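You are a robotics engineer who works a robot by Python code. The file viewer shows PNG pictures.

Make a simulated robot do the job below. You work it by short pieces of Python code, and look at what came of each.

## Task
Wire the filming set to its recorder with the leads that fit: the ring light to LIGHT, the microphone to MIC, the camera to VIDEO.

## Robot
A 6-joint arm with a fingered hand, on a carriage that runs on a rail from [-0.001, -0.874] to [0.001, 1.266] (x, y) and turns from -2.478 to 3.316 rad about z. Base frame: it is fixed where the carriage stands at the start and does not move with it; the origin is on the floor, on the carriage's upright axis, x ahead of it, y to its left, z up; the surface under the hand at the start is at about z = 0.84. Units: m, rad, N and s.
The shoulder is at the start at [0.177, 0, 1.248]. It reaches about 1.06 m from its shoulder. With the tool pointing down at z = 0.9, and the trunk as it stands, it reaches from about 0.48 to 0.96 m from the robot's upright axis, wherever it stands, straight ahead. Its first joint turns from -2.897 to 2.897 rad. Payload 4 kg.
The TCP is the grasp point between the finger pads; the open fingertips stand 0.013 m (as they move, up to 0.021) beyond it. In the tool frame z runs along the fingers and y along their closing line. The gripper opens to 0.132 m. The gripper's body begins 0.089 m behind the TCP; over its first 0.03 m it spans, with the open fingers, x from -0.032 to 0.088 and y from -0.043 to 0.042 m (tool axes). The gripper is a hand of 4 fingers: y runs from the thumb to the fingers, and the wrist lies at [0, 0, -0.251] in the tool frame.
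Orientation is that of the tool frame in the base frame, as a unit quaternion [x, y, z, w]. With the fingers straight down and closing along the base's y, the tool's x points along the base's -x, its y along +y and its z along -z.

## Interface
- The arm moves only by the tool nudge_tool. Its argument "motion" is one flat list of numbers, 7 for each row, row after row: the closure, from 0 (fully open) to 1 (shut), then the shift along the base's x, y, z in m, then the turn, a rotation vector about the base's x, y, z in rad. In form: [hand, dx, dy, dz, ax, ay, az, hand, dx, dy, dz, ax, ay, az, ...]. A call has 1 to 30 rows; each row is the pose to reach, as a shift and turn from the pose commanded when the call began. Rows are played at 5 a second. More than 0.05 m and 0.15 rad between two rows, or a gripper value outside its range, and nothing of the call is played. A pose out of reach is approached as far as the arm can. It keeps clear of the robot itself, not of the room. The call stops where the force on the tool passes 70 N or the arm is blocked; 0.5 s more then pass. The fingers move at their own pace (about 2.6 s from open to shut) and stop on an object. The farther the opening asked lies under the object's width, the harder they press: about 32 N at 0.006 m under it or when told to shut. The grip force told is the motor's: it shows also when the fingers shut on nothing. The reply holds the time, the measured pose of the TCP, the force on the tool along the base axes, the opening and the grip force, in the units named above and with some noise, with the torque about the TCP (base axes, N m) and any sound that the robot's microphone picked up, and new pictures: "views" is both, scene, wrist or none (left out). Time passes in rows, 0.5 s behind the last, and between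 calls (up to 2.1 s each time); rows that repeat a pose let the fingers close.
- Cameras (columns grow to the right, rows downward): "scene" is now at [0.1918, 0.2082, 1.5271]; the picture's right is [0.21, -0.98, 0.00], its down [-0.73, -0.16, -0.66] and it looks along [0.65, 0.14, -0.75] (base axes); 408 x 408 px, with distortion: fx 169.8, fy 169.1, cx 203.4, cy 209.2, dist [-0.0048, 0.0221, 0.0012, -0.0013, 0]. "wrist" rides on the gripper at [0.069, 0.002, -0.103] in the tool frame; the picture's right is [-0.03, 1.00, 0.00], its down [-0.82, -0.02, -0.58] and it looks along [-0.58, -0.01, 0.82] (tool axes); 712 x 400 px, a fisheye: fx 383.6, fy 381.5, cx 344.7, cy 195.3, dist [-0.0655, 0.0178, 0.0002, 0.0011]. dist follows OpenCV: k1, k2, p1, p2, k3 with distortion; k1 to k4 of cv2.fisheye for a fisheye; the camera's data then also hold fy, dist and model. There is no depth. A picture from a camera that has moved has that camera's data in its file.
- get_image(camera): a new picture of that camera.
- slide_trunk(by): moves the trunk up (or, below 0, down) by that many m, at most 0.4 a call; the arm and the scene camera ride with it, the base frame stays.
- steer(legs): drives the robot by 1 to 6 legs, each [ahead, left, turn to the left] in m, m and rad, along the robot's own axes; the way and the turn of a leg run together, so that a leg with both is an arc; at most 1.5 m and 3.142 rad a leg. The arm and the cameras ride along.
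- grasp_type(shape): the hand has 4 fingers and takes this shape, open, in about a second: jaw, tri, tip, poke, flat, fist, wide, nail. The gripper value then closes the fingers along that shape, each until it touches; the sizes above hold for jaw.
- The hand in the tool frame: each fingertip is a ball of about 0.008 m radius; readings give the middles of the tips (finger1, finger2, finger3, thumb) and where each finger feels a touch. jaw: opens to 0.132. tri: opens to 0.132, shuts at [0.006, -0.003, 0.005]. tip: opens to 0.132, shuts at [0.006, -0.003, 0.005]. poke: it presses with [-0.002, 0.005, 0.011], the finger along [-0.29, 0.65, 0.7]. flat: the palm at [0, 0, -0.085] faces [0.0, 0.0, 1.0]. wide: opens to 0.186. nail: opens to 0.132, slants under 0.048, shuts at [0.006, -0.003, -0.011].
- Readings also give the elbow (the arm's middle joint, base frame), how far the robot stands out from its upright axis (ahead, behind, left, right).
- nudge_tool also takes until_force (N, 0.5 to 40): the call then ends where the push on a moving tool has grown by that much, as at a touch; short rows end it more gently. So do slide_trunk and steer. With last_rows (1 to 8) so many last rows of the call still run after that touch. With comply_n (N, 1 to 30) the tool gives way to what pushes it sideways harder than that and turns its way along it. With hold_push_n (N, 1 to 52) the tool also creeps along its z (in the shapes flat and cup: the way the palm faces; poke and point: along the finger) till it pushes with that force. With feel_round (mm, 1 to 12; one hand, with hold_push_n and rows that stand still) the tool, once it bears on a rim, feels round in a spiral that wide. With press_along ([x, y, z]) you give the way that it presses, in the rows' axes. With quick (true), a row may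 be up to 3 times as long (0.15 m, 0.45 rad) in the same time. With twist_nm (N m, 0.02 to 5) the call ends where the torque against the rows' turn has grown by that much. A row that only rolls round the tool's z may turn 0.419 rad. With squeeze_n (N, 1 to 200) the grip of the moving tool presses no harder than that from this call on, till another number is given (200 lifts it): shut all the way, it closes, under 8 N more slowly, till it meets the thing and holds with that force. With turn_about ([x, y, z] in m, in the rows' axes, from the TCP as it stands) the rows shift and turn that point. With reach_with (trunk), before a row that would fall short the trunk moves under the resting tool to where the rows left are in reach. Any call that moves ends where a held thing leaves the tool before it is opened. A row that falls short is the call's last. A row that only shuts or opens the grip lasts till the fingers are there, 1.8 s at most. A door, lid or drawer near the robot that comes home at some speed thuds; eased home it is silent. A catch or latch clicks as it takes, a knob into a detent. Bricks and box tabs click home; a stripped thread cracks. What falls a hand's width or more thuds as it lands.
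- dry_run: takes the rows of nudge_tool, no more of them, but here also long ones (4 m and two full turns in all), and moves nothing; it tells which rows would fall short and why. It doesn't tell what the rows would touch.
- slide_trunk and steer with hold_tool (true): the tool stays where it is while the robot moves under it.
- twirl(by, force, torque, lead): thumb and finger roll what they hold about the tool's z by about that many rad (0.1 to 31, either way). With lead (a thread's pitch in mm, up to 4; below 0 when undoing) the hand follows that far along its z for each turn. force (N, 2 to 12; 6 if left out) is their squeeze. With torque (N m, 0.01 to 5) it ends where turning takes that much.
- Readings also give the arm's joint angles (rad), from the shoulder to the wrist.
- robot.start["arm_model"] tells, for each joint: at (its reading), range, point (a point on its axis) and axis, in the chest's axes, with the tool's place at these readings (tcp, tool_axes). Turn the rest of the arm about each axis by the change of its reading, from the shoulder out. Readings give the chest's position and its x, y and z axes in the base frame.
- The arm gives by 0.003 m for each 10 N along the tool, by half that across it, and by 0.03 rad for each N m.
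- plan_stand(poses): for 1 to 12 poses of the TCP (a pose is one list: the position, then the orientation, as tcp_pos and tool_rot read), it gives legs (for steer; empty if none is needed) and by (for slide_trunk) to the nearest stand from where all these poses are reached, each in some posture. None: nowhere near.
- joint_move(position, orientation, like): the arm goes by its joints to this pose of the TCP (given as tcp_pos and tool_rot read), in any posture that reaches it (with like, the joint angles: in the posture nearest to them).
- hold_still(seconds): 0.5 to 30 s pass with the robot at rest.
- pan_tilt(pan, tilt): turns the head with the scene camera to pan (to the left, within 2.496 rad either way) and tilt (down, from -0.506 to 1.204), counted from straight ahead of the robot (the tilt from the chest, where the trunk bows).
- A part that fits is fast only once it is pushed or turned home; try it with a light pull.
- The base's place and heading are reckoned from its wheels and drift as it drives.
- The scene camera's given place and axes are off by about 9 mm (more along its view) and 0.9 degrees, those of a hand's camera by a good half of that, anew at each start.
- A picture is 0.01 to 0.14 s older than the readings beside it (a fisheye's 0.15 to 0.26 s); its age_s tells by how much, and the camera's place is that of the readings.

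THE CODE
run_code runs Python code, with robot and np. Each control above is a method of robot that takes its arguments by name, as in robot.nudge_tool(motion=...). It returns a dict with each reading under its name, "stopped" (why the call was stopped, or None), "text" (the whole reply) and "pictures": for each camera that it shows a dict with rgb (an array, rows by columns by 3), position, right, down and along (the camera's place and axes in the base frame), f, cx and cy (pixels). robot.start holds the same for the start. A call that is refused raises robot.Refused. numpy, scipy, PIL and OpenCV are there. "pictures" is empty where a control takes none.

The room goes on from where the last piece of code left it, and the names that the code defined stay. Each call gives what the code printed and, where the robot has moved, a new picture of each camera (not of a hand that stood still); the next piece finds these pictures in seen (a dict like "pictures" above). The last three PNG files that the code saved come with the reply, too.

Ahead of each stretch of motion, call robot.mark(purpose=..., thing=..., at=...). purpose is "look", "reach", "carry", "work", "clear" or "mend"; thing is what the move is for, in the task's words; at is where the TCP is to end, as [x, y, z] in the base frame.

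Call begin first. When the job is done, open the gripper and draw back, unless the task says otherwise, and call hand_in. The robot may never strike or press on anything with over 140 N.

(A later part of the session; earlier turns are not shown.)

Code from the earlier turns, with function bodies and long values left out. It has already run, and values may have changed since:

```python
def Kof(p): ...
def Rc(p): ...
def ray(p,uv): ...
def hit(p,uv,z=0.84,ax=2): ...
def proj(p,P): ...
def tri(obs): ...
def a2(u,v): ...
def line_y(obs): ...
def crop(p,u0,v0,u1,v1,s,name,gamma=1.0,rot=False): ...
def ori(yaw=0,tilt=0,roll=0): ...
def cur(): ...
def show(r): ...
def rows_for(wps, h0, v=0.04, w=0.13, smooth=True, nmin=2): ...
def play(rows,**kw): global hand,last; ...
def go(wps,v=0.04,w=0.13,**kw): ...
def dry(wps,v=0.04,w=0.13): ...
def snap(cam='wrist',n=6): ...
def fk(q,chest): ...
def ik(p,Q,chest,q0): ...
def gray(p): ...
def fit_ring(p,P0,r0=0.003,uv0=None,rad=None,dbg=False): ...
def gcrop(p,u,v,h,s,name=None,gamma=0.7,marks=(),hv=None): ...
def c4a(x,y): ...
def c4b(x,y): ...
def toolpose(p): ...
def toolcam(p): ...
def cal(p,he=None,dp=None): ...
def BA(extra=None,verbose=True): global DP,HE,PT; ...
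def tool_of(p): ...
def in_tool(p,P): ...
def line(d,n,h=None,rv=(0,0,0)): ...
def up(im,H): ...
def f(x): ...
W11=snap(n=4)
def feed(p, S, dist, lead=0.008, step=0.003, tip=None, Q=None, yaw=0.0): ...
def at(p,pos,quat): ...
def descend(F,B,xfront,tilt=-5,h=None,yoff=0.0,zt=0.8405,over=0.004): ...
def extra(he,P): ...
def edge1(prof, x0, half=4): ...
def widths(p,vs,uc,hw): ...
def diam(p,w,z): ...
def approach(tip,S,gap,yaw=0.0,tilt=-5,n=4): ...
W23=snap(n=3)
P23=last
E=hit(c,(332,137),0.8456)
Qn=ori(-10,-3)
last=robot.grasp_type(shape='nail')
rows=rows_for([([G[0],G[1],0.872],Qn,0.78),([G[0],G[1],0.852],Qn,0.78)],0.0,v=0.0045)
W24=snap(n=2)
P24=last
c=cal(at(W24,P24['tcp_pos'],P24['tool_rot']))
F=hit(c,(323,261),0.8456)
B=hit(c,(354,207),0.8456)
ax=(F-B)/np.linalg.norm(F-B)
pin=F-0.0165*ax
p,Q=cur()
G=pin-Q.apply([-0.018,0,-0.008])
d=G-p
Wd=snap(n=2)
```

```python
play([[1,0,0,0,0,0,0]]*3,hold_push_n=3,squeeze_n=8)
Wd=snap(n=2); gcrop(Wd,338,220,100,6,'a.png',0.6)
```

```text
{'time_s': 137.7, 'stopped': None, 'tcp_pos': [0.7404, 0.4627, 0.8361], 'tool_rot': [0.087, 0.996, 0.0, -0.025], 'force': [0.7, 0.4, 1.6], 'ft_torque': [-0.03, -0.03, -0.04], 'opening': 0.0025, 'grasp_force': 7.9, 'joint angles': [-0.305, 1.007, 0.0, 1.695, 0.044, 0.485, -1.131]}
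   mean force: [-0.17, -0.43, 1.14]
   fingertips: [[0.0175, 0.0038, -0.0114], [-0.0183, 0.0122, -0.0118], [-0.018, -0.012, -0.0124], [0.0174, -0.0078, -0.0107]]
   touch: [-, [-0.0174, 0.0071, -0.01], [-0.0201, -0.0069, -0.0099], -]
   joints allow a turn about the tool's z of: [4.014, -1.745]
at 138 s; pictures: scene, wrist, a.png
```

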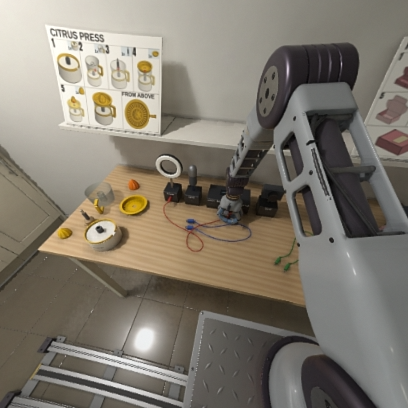

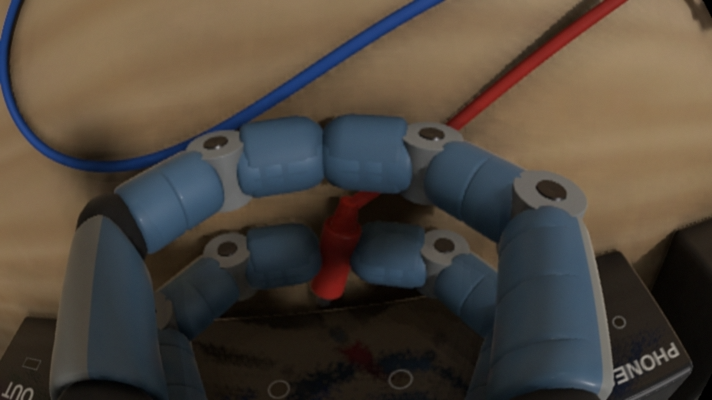

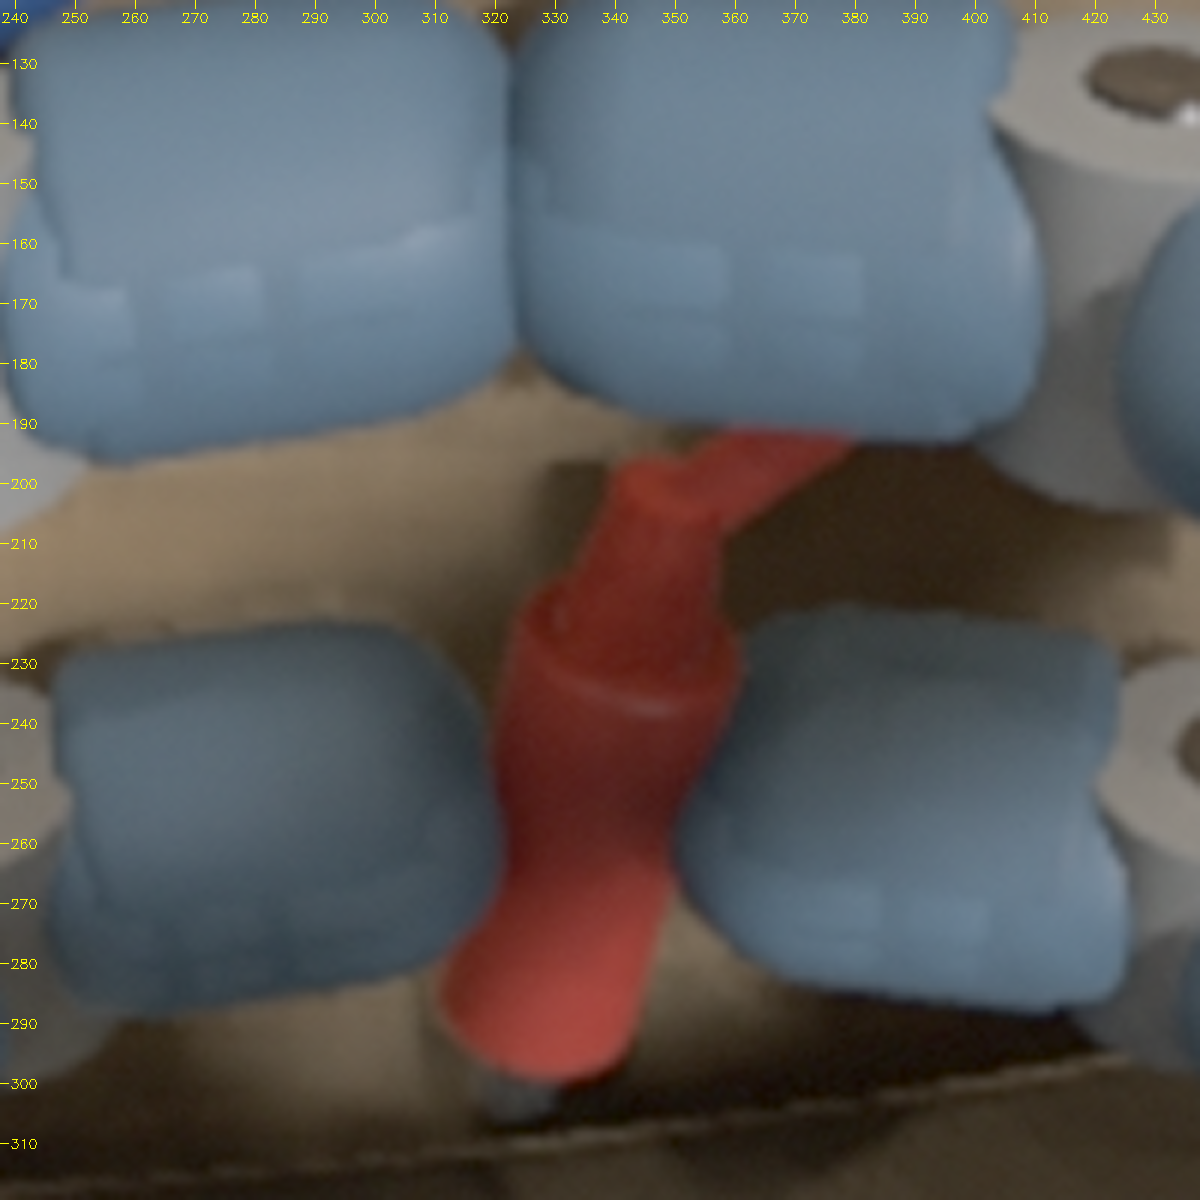

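```python
play([[1,0,0,0,0,0,0]]*2,squeeze_n=200)
play([[1,0,0,0.004,0,0,0],[1,-0.001,0,0.011,0,0,0],[1,-0.004,0.001,0.019,0,0,0],[1,-0.009,0.003,0.027,0,0,0]])
Wd=snap(n=2); gcrop(Wd,338,240,100,6,'a.png',0.6)
```

```text
{'time_s': 138.5, 'stopped': None, 'tcp_pos': [0.7402, 0.4627, 0.8354], 'tool_rot': [0.087, 0.996, 0.001, -0.025], 'force': [-0.3, -1.0, 0.6], 'ft_torque': [-0.01, -0.03, -0.01], 'opening': 0.001, 'grasp_force': 32.5, 'joint angles': [-0.304, 1.009, 0.0, 1.695, 0.045, 0.485, -1.133]}
   mean force: [0.06, 0.19, 1.47]
   fingertips: [[0.0181, 0.0028, -0.0122], [-0.0175, 0.0098, -0.0128], [-0.018, -0.0103, -0.0129], [0.018, -0.0067, -0.0114]]
   touch: [-, [-0.0182, 0.0057, -0.0112], [-0.0187, -0.0059, -0.0118], -]
   joints allow a turn about the tool's z of: [4.014, -1.745]
{'time_s': 140.1, 'stopped': None, 'tcp_pos': [0.7315, 0.4666, 0.8631], 'tool_rot': [0.087, 0.996, 0.0, -0.025], 'force': [-0.7, 0.6, 1.0], 'ft_torque': [-0.01, -0.04, 0.01], 'opening': 0.0009, 'grasp_force': 31.9, 'joint angles': [-0.316, 0.946, 0.0, 1.742, 0.044, 0.501, -1.121]}
   fingertips: [[0.0181, 0.0028, -0.0122], [-0.0175, 0.0098, -0.0128], [-0.018, -0.0103, -0.0129], [0.018, -0.0067, -0.0114]]
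   touch: [-, [-0.0173, 0.005, -0.0121], [-0.0188, -0.0062, -0.0122], -]
   joints allow a turn about the tool's z of: [4.014, -1.92]
at 140 s; pictures: scene, wrist, a.png
```

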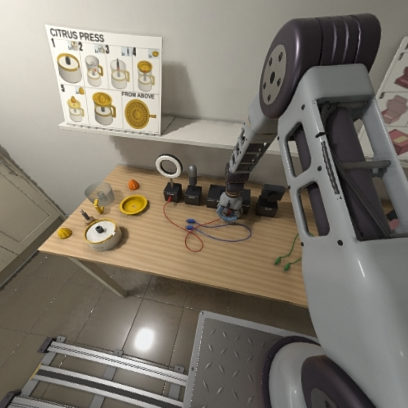

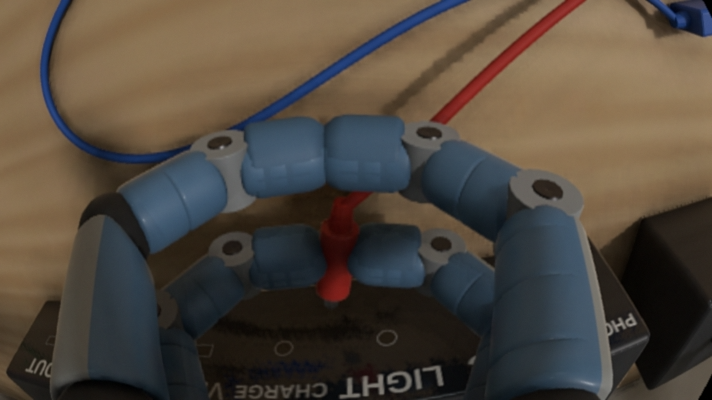

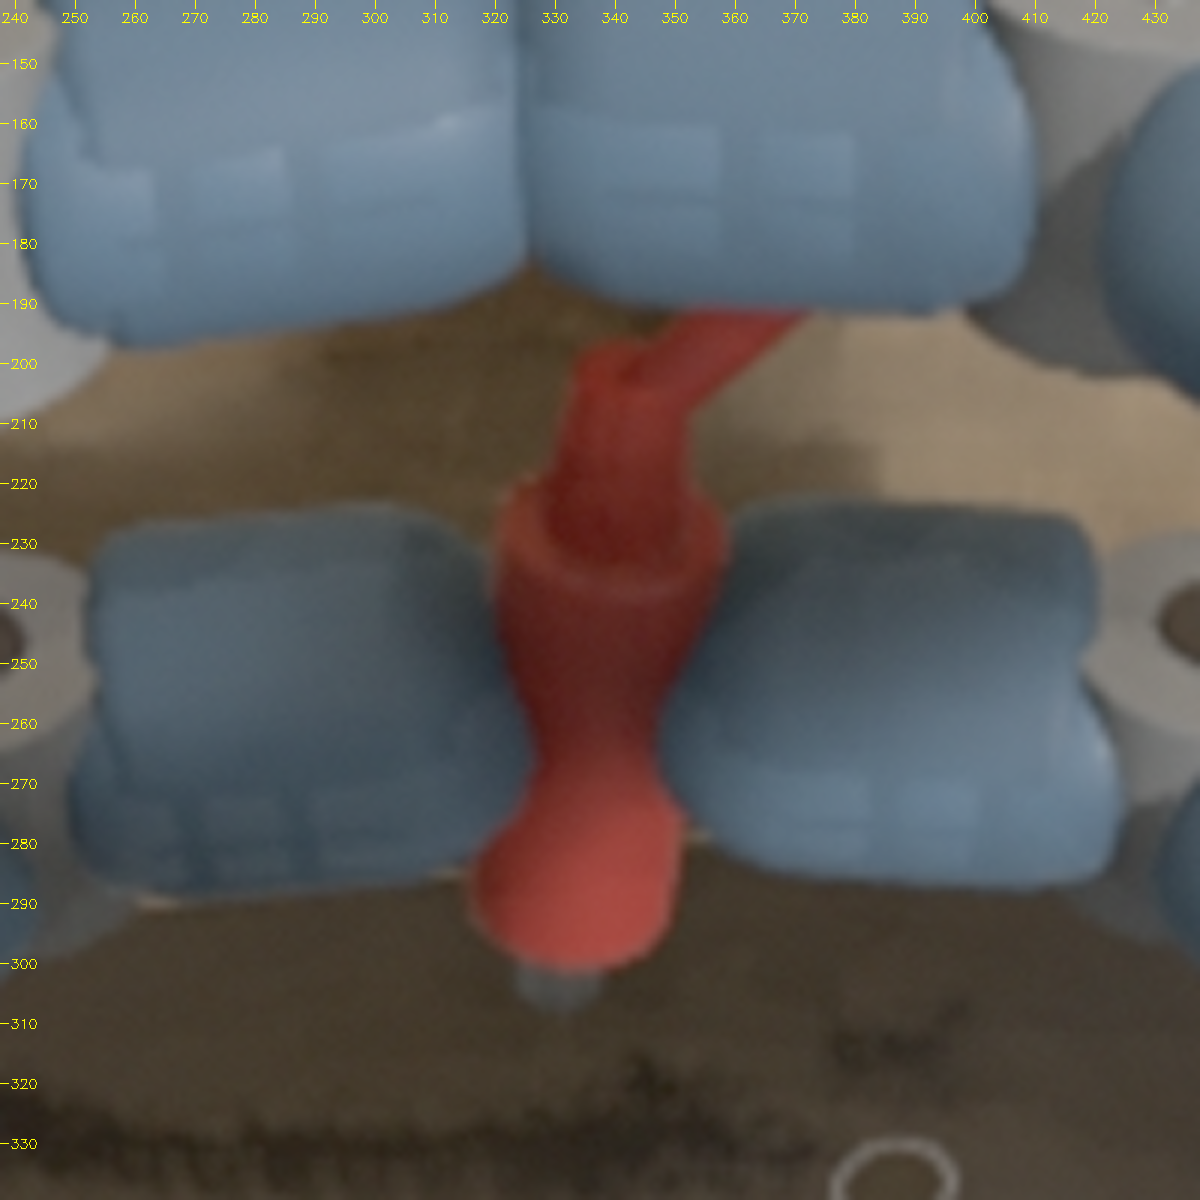

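```python
def hit_plane(p,uv,P0,n):
    d=ray(p,uv);o=np.array(p['position']);return o+d*((np.array(P0)-o)@n)/(d@n)
def inhand(p,uvF,uvB,zp,pitch,Lpin):
    T=cal(toolcam(p)); n=np.array([-np.tan(np.radians(pitch)),0,1.]); F=hit_plane(T,uvF,[-0.018,0,zp],n);B=hit_plane(T,uvB,[-0.018,0,zp],n)
    ax=(F-B)/np.linalg.norm(F-B); yw=np.degrees(np.arctan2(ax[1],-ax[0])); print('F',F,'B',B,'len',np.linalg.norm(F-B).round(4),'yaw',round(yw,1))
    return F+ax*Lpin,yw
TIP,yw=inhand(Wd,(333,288.3),(339.5,227),-0.0113,3,0.0095); print(TIP)
robot.mark(purpose='work',thing='red plug into LIGHT',at=[0.75,0.474,0.867])
SL=np.array([0.7905,0.4733,0.8765])
play(approach(TIP,SL,0.005,yaw=-yw,tilt=-3,n=5))
W25=snap(n=3); P25=last
gcrop(W25,335,300,45,12,'a.png',0.5)
```

```text
F [-0.0324 -0.0015 -0.0121] B [-0.0061  0.0015 -0.0107] len 0.0266 yaw -6.5
[-0.0419 -0.0026 -0.0126]
G [0.743  0.4711 0.8662] d [0.0115 0.0045 0.0031] rv [0.0044 0.0024 0.2876]
{'time_s': 141.4, 'stopped': None, 'tcp_pos': [0.7418, 0.4701, 0.8671], 'tool_rot': [-0.055, 0.998, -0.003, -0.026], 'force': [0.2, 0.0, -0.3], 'ft_torque': [-0.01, -0.01, -0.05], 'opening': 0.0009, 'grasp_force': 32.1, 'joint angles': [-0.323, 0.956, 0.0, 1.695, 0.016, 0.541, -1.374]}
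   fingertips: [[0.0181, 0.0028, -0.0122], [-0.0175, 0.0098, -0.0128], [-0.018, -0.0103, -0.0129], [0.018, -0.0067, -0.0114]]
   touch: [-, [-0.0177, 0.0061, -0.0118], [-0.0197, -0.0059, -0.0116], -]
   joints allow a turn about the tool's z of: [4.363, -1.571]
at 141 s; pictures: scene, wrist, a.png
```

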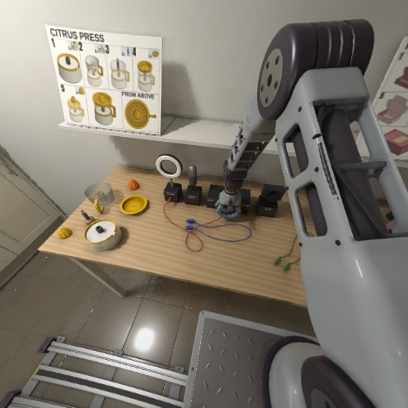

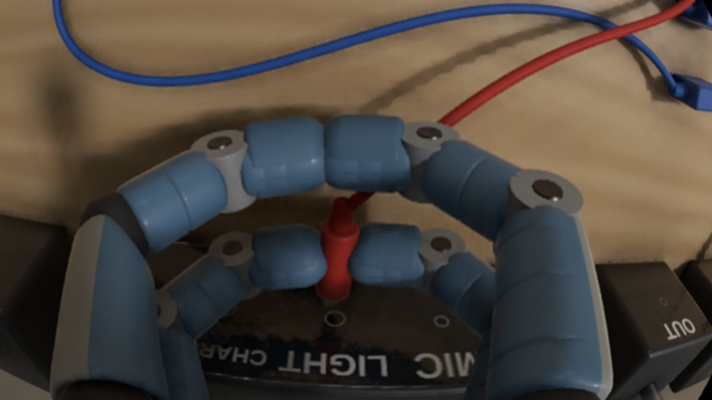

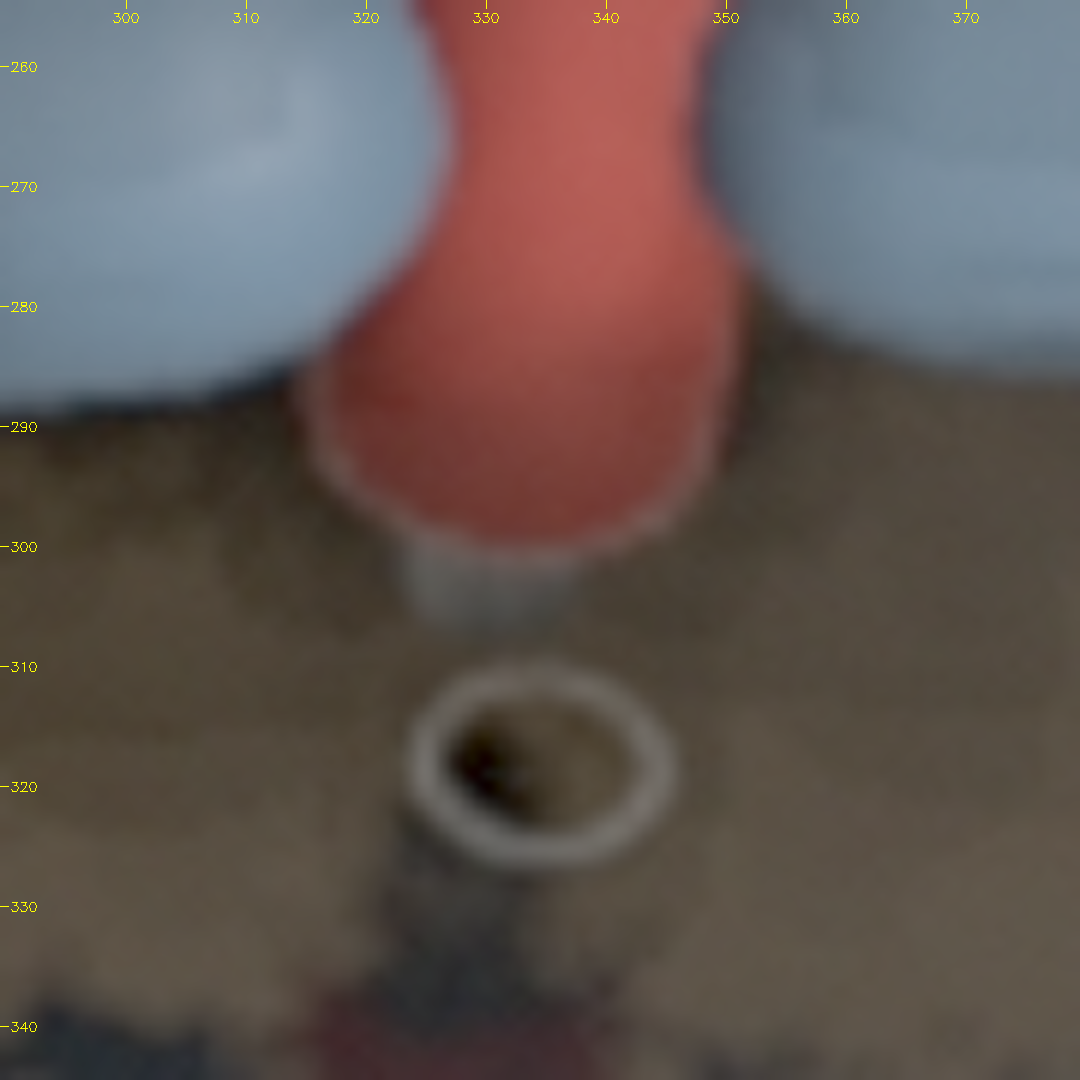

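```python
play([[1,0,0.0012,0.0016,0,0,0],[1,0,0.0017,0.0022,0,0,0]]+[[1,0,0.0017,0.0022,0,0,0]]*7,hold_push_n=3,press_along=[1,0,0])
W26=snap(n=3); P26=last
gcrop(W26,335,300,45,12,'a.png',0.5)
```

```text
{'time_s': 143.4, 'stopped': None, 'tcp_pos': [0.7478, 0.4716, 0.868], 'tool_rot': [-0.055, 0.998, -0.002, -0.025], 'force': [-2.5, -0.6, -0.4], 'ft_torque': [-0.02, -0.03, 0.02], 'opening': 0.0009, 'grasp_force': 32.3, 'joint angles': [-0.323, 0.96, 0.0, 1.677, 0.016, 0.555, -1.372]}
   mean force: [-1.22, 0.01, -0.12]
   fingertips: [[0.0181, 0.0028, -0.0122], [-0.0178, 0.0107, -0.0116], [-0.018, -0.0103, -0.0129], [0.018, -0.0067, -0.0114]]
   touch: [-, [-0.0178, 0.0058, -0.0112], [-0.0189, -0.0058, -0.012], -]
   joints allow a turn about the tool's z of: [4.363, -1.571]
at 143 s; pictures: scene, wrist, a.png
```

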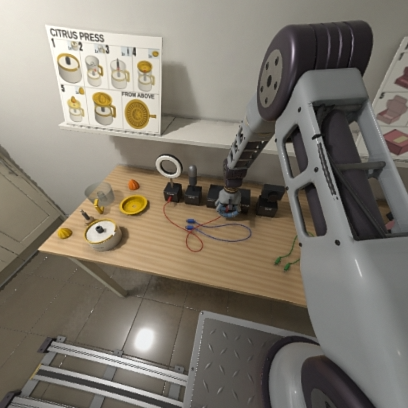

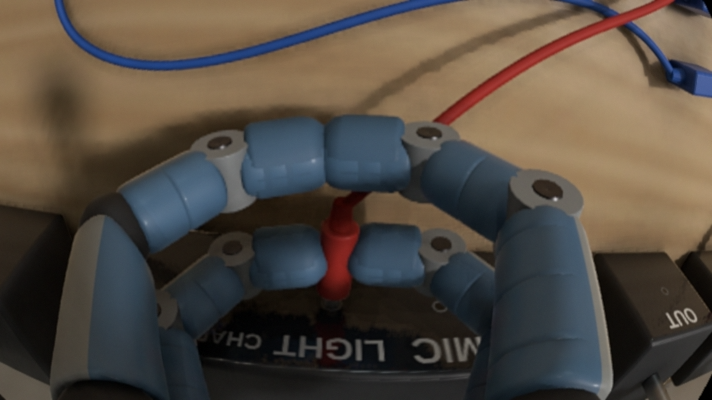

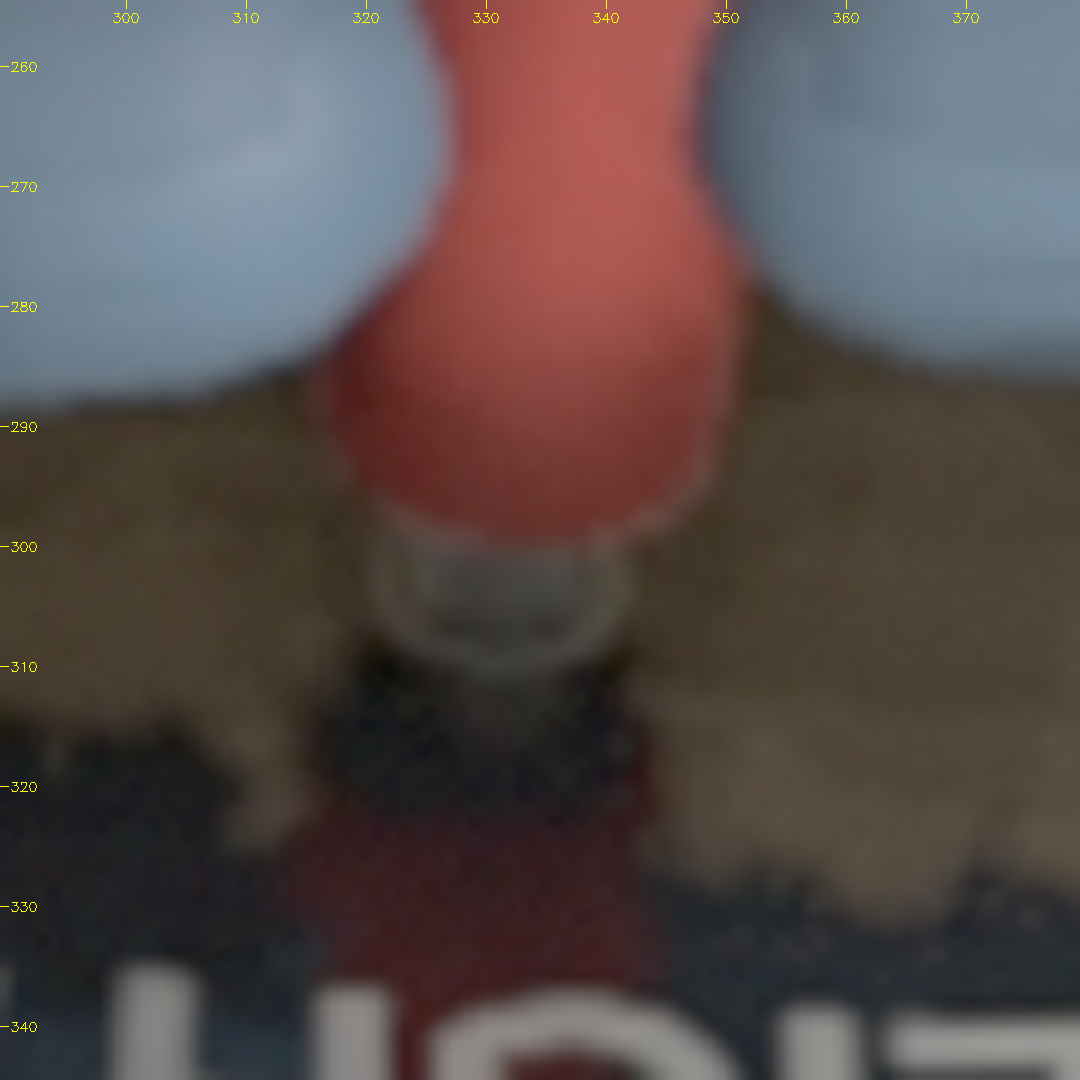

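```python
play([[1,0,0,0,0,0,0]]*8,hold_push_n=12,press_along=[1,0,0])
W27=snap(n=2); P27=last
gcrop(W27,335,270,75,7,'a.png',0.5)
```

```text
{'time_s': 145.2, 'stopped': None, 'tcp_pos': [0.7522, 0.4719, 0.8685], 'tool_rot': [-0.056, 0.998, -0.003, -0.026], 'force': [-11.3, 0.8, 1.0], 'ft_torque': [0.02, -0.17, 0.03], 'opening': 0.0008, 'grasp_force': 31.5, 'joint angles': [-0.319, 0.967, 0.0, 1.662, 0.012, 0.565, -1.374]}
   mean force: [-7.98, 0.16, 0.46]
   fingertips: [[0.0181, 0.0028, -0.0122], [-0.0178, 0.0107, -0.0116], [-0.018, -0.0103, -0.0129], [0.018, -0.0067, -0.0114]]
   touch: [-, [-0.0181, 0.0059, -0.0105], [-0.0187, -0.0047, -0.0122], -]
   joints allow a turn about the tool's z of: [4.363, -1.571]
at 145 s; pictures: scene, wrist, a.png
```

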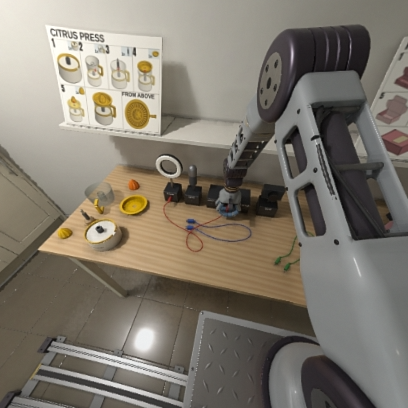

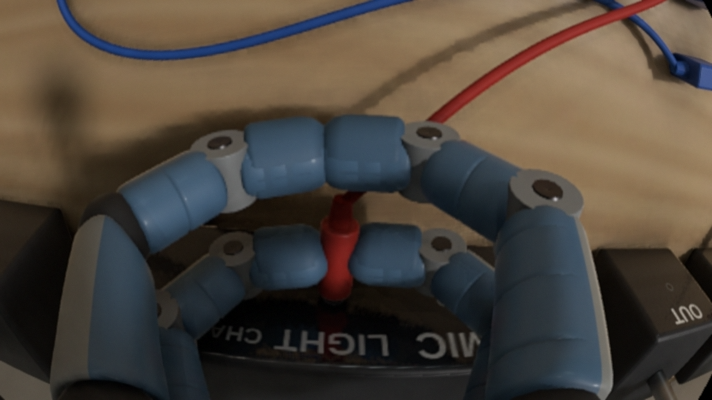

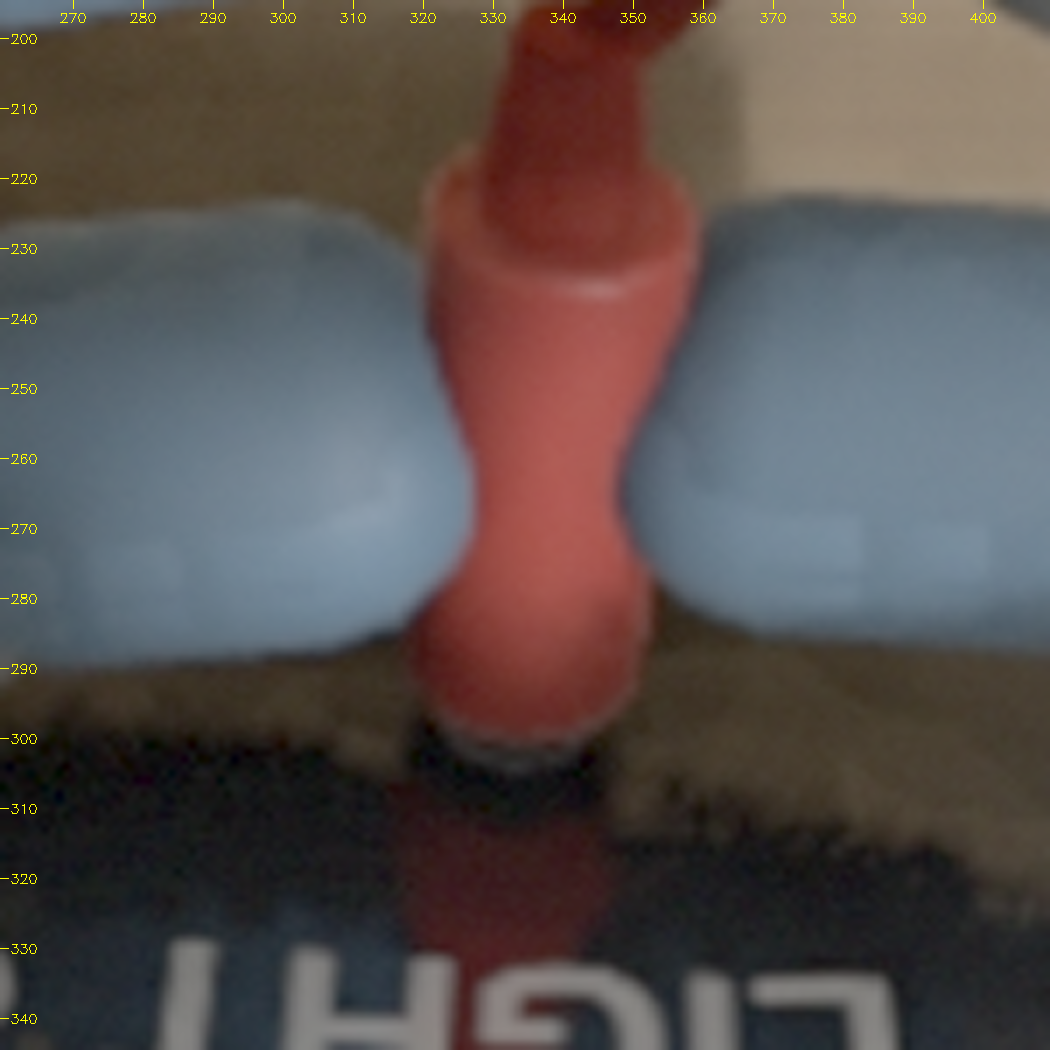

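```python
play([[1,0,0,0,0,0,-0.055*min(1,(i+1)/3)] for i in range(8)],hold_push_n=18,press_along=[1,0,0],turn_about=[0.019,0.002,0.011])
W27=snap(n=2); P27=last
gcrop(W27,335,270,75,7,'a.png',0.5)
```

```text
{'time_s': 147.0, 'stopped': None, 'tcp_pos': [0.7568, 0.4733, 0.8687], 'tool_rot': [-0.033, 0.999, -0.002, -0.027], 'force': [-16.8, 0.2, 1.0], 'ft_torque': [-0.03, -0.17, 0.09], 'opening': 0.0003, 'grasp_force': 31.9, 'joint angles': [-0.316, 0.974, 0.0, 1.641, 0.021, 0.581, -1.337]}
   mean force: [-15.6, 0.74, 2.04]
   fingertips: [[0.0181, 0.0028, -0.0122], [-0.0178, 0.0107, -0.0116], [-0.018, -0.0103, -0.0129], [0.018, -0.0067, -0.0114]]
   touch: [-, [-0.0179, 0.0063, -0.0119], [-0.0192, -0.0054, -0.0116], -]
   joints allow a turn about the tool's z of: [4.363, -1.571]
   heard: snap
at 147 s; pictures: scene, wrist, a.png
```

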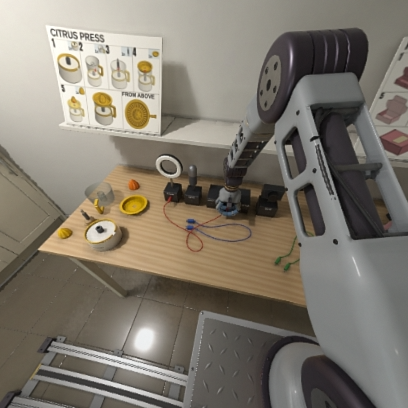

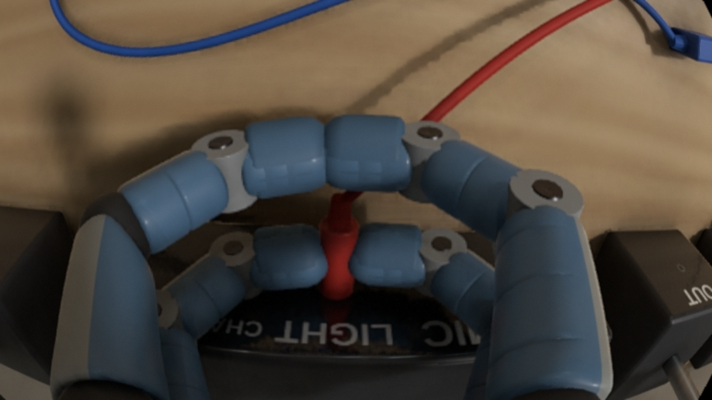

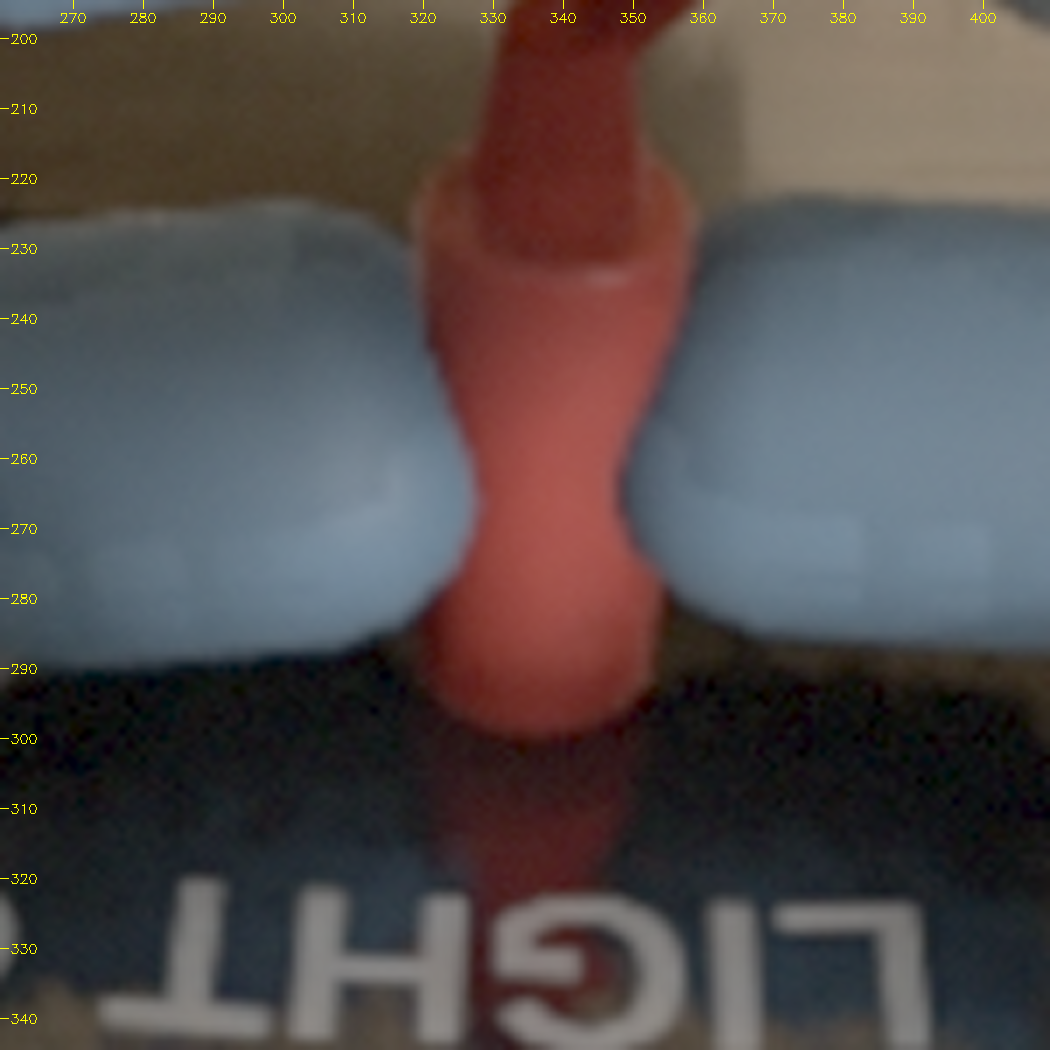

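```python
robot.mark(purpose='work',thing='light pull on the red plug in LIGHT',at=[0.755,0.473,0.869])
play(line([-0.0025,0,0],2))
play(line([-0.005,0,0],7),until_force=3.5)
W27=snap(n=2); gcrop(W27,335,270,75,7,'a.png',0.5)
```

```text
{'time_s': 147.6, 'stopped': None, 'tcp_pos': [0.7567, 0.4731, 0.8686], 'tool_rot': [-0.032, 0.999, -0.001, -0.027], 'force': [-13.0, 0.9, 1.9], 'ft_torque': [-0.01, -0.25, 0.07], 'opening': 0.0003, 'grasp_force': 31.6, 'joint angles': [-0.316, 0.972, 0.0, 1.644, 0.021, 0.576, -1.337]}
   fingertips: [[0.0181, 0.0028, -0.0122], [-0.0178, 0.0107, -0.0116], [-0.018, -0.0103, -0.0129], [0.018, -0.0067, -0.0114]]
   touch: [-, [-0.018, 0.0066, -0.0123], [-0.0187, -0.0042, -0.0117], -]
   joints allow a turn about the tool's z of: [4.363, -1.571]
{'time_s': 149.2, 'stopped': None, 'tcp_pos': [0.7558, 0.4727, 0.8679], 'tool_rot': [-0.029, 0.999, -0.002, -0.026], 'force': [-1.0, 0.9, -0.2], 'ft_torque': [-0.01, -0.01, 0.07], 'opening': 0.0007, 'grasp_force': 32.0, 'joint angles': [-0.318, 0.97, 0.0, 1.649, 0.021, 0.572, -1.328]}
   fingertips: [[0.0181, 0.0028, -0.0122], [-0.0178, 0.0107, -0.0116], [-0.018, -0.0103, -0.0129], [0.018, -0.0067, -0.0114]]
   touch: [-, [-0.0173, 0.0059, -0.0121], [-0.0193, -0.0052, -0.0117], -]
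   joints allow a turn about the tool's z of: [4.363, -1.571]
at 149 s; pictures: scene, wrist, a.png
```

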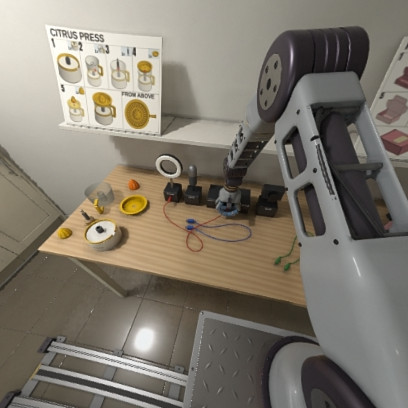

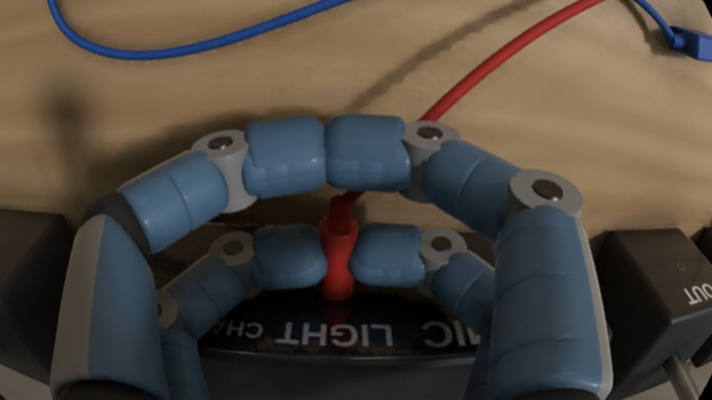

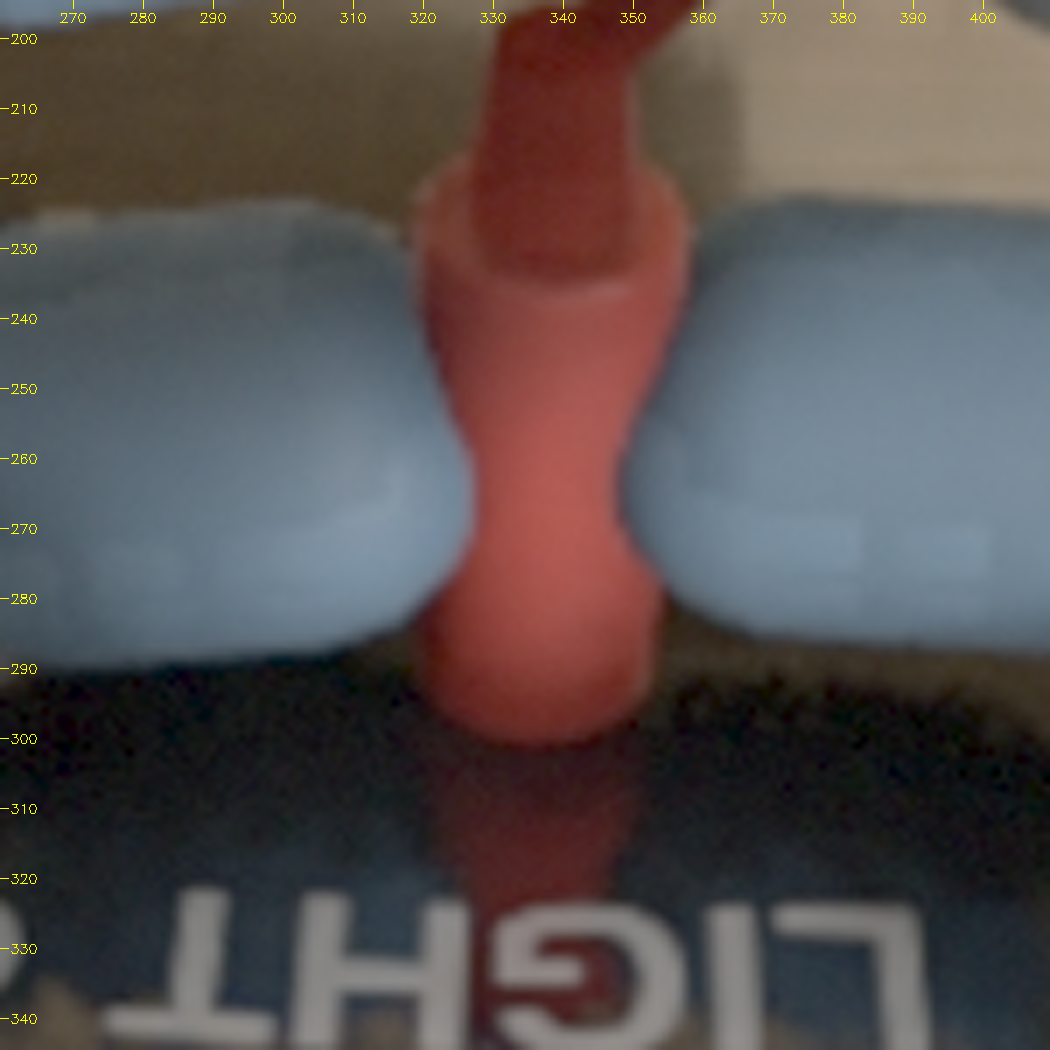

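```python
play(line([-0.004,0,0],5),until_force=3.5)
W27=snap(n=2); gcrop(W27,335,270,75,7,'a.png',0.5)
S27=snap('scene',3); gcrop(S27,250,235,70,8,'b.png',0.8,hv=55)
```

```text
{'time_s': 150.5, 'stopped': "stopped in row 4: the force on the tool changed by as much as was asked; the commanded pose now lies on the row's line, as far along as the tool got", 'tcp_pos': [0.7555, 0.4728, 0.8681], 'tool_rot': [-0.028, 0.999, -0.002, -0.027], 'force': [0.8, -0.1, 0.0], 'ft_torque': [-0.05, -0.01, 0.03], 'opening': 0.0007, 'grasp_force': 31.2, 'joint angles': [-0.318, 0.97, 0.0, 1.649, 0.023, 0.574, -1.33]}
   fingertips: [[0.0181, 0.0028, -0.0122], [-0.0178, 0.0107, -0.0116], [-0.018, -0.0103, -0.0129], [0.018, -0.0067, -0.0114]]
   touch: [-, [-0.0186, 0.0059, -0.0108], [-0.0193, -0.0056, -0.0113], -]
   joints allow a turn about the tool's z of: [4.363, -1.571]
   stopped in row 4: the force on the tool changed by as much as was asked; the commanded pose now lies on the row's line, as far along as the tool got
at 150 s; pictures: scene, wrist, a.png, b.png
```

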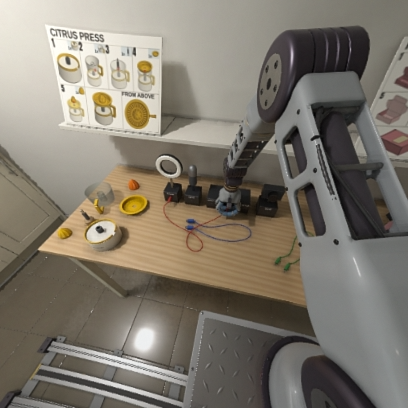

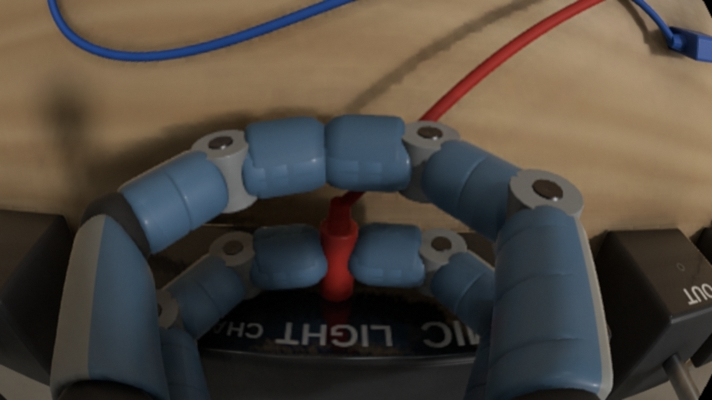

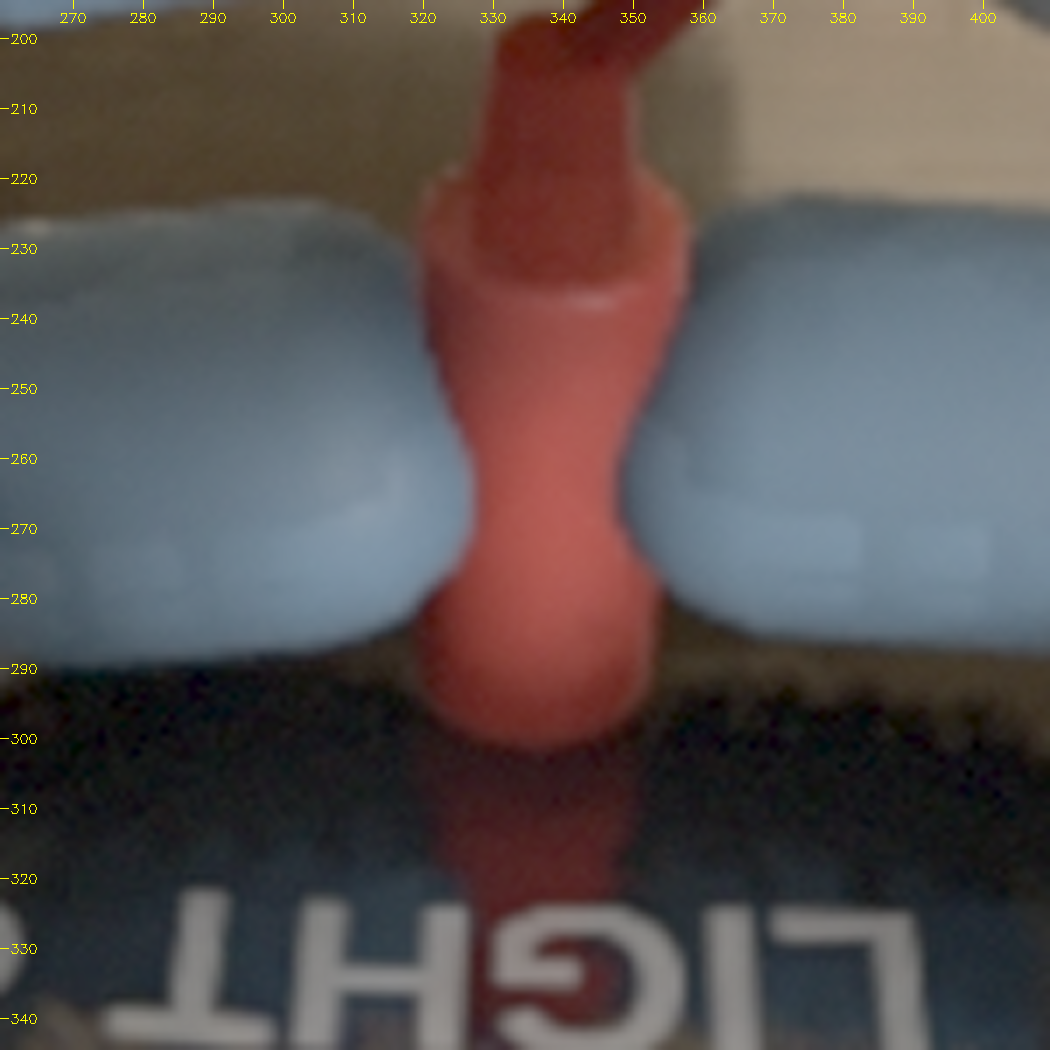

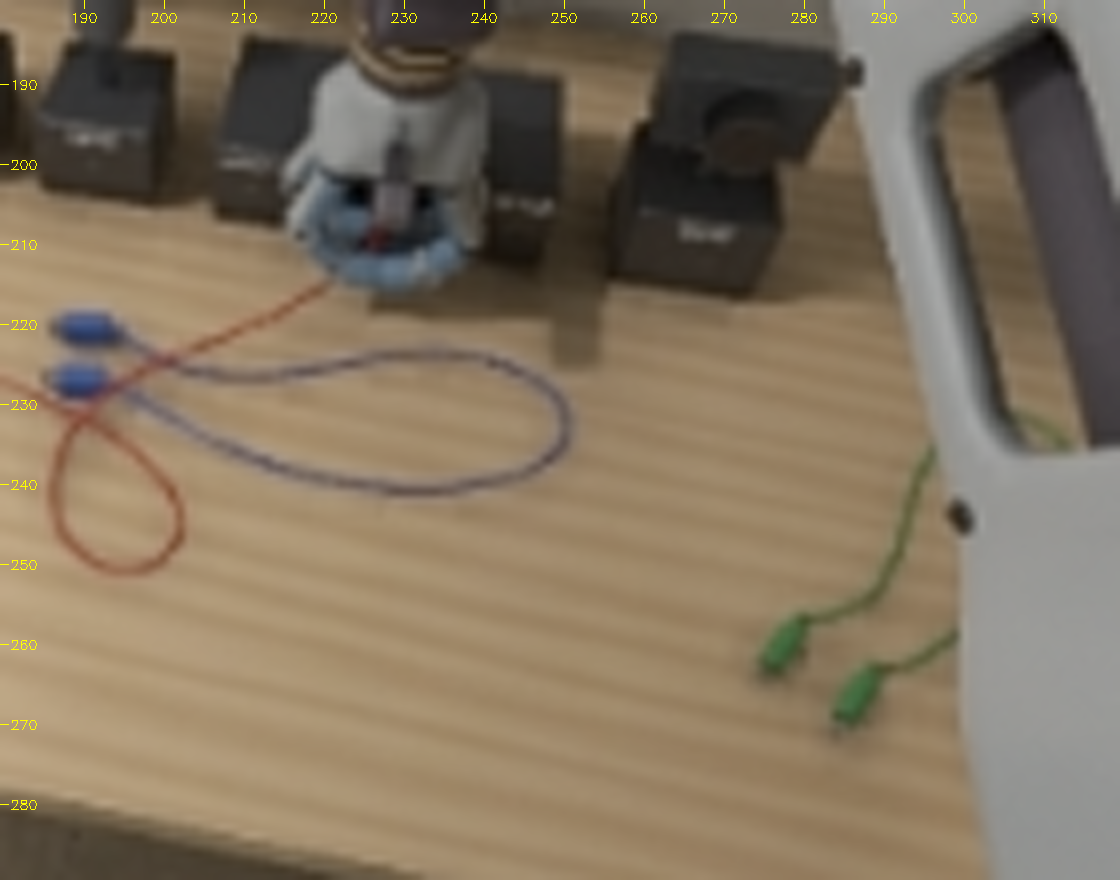

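```python
robot.mark(purpose='clear',thing='red plug in LIGHT',at=[0.735,0.478,0.925])
play([[0.80,0,0,0,0,0,0]])
go([([0.752,0.473,0.885],ori(3,-2),0.80),([0.725,0.49,0.935],ori(10,0),0.80)],v=0.025)
W28=snap(n=2)
robot.mark(purpose='reach',thing='blue lead, first plug',at=[0.64,0.648,0.90])
last=robot.grasp_type(shape='jaw'); hand=0.0
wp=[([0.67,0.58,0.945],ori(60),0.6),([0.640,0.648,0.905],ori(101),0.79)]
dry(wp,0.035,0.14); go(wp,0.035,0.14)
W29=snap(n=3); P29=last
crop(W29,150,0,550,260,3,'a.png',0.7)
gcrop(W11,55,60,45,12,'b.png',0.7,hv=40)
```

```text
{'time_s': 151.7, 'stopped': None, 'tcp_pos': [0.7553, 0.4725, 0.8682], 'tool_rot': [-0.028, 0.999, -0.002, -0.027], 'force': [0.3, -0.4, 0.0], 'ft_torque': [0.01, 0.04, 0.0], 'opening': 0.0268, 'grasp_force': 0.0, 'joint angles': [-0.318, 0.969, 0.0, 1.651, 0.023, 0.572, -1.33]}
   mean force: [0.23, -0.01, 0.39]
   fingertips: [[0.0182, 0.0219, -0.0112], [-0.018, 0.0217, -0.0113], [-0.018, -0.0203, -0.0116], [0.0172, -0.0212, -0.0112]]
   joints allow a turn about the tool's z of: [4.363, -1.571]
{'time_s': 153.2, 'stopped': None, 'tcp_pos': [0.7249, 0.4896, 0.9357], 'tool_rot': [-0.088, 0.996, 0.003, 0.002], 'force': [0.1, -0.4, -1.1], 'ft_torque': [-0.02, -0.02, 0.0], 'opening': 0.0266, 'grasp_force': 0.1, 'joint angles': [-0.367, 0.792, 0.0, 1.808, 0.009, 0.536, -1.386]}
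   fingertips: [[0.0177, 0.0212, -0.0101], [-0.0174, 0.0207, -0.0105], [-0.018, -0.0203, -0.0116], [0.0172, -0.0212, -0.0112]]
   joints allow a turn about the tool's z of: [4.363, -1.571]
14 every row is in reach
fingertips at the last pose, as now bent (base frame): [[0.573, 0.617, 0.898], [0.566, 0.652, 0.898], [0.708, 0.68, 0.899], [0.716, 0.645, 0.899]]
{'time_s': 157.4, 'stopped': None, 'tcp_pos': [0.6409, 0.6489, 0.9031], 'tool_rot': [0.773, -0.635, -0.001, 0.0], 'force': [-0.5, 0.4, -0.1], 'ft_torque': [0.04, -0.01, 0.01], 'opening': 0.0282, 'grasp_force': 0.0, 'joint angles': [-0.688, 0.862, 0.0, 1.766, 0.005, 0.513, -2.653]}
   fingertips: [[0.0179, 0.0213, 0.0053], [-0.0174, 0.0214, 0.0055], [-0.0179, -0.021, 0.0049], [0.0185, -0.0221, 0.0048]]
   joints allow a turn about the tool's z of: [5.585, -0.349]
at 157 s; pictures: scene, wrist, a.png, b.png
```

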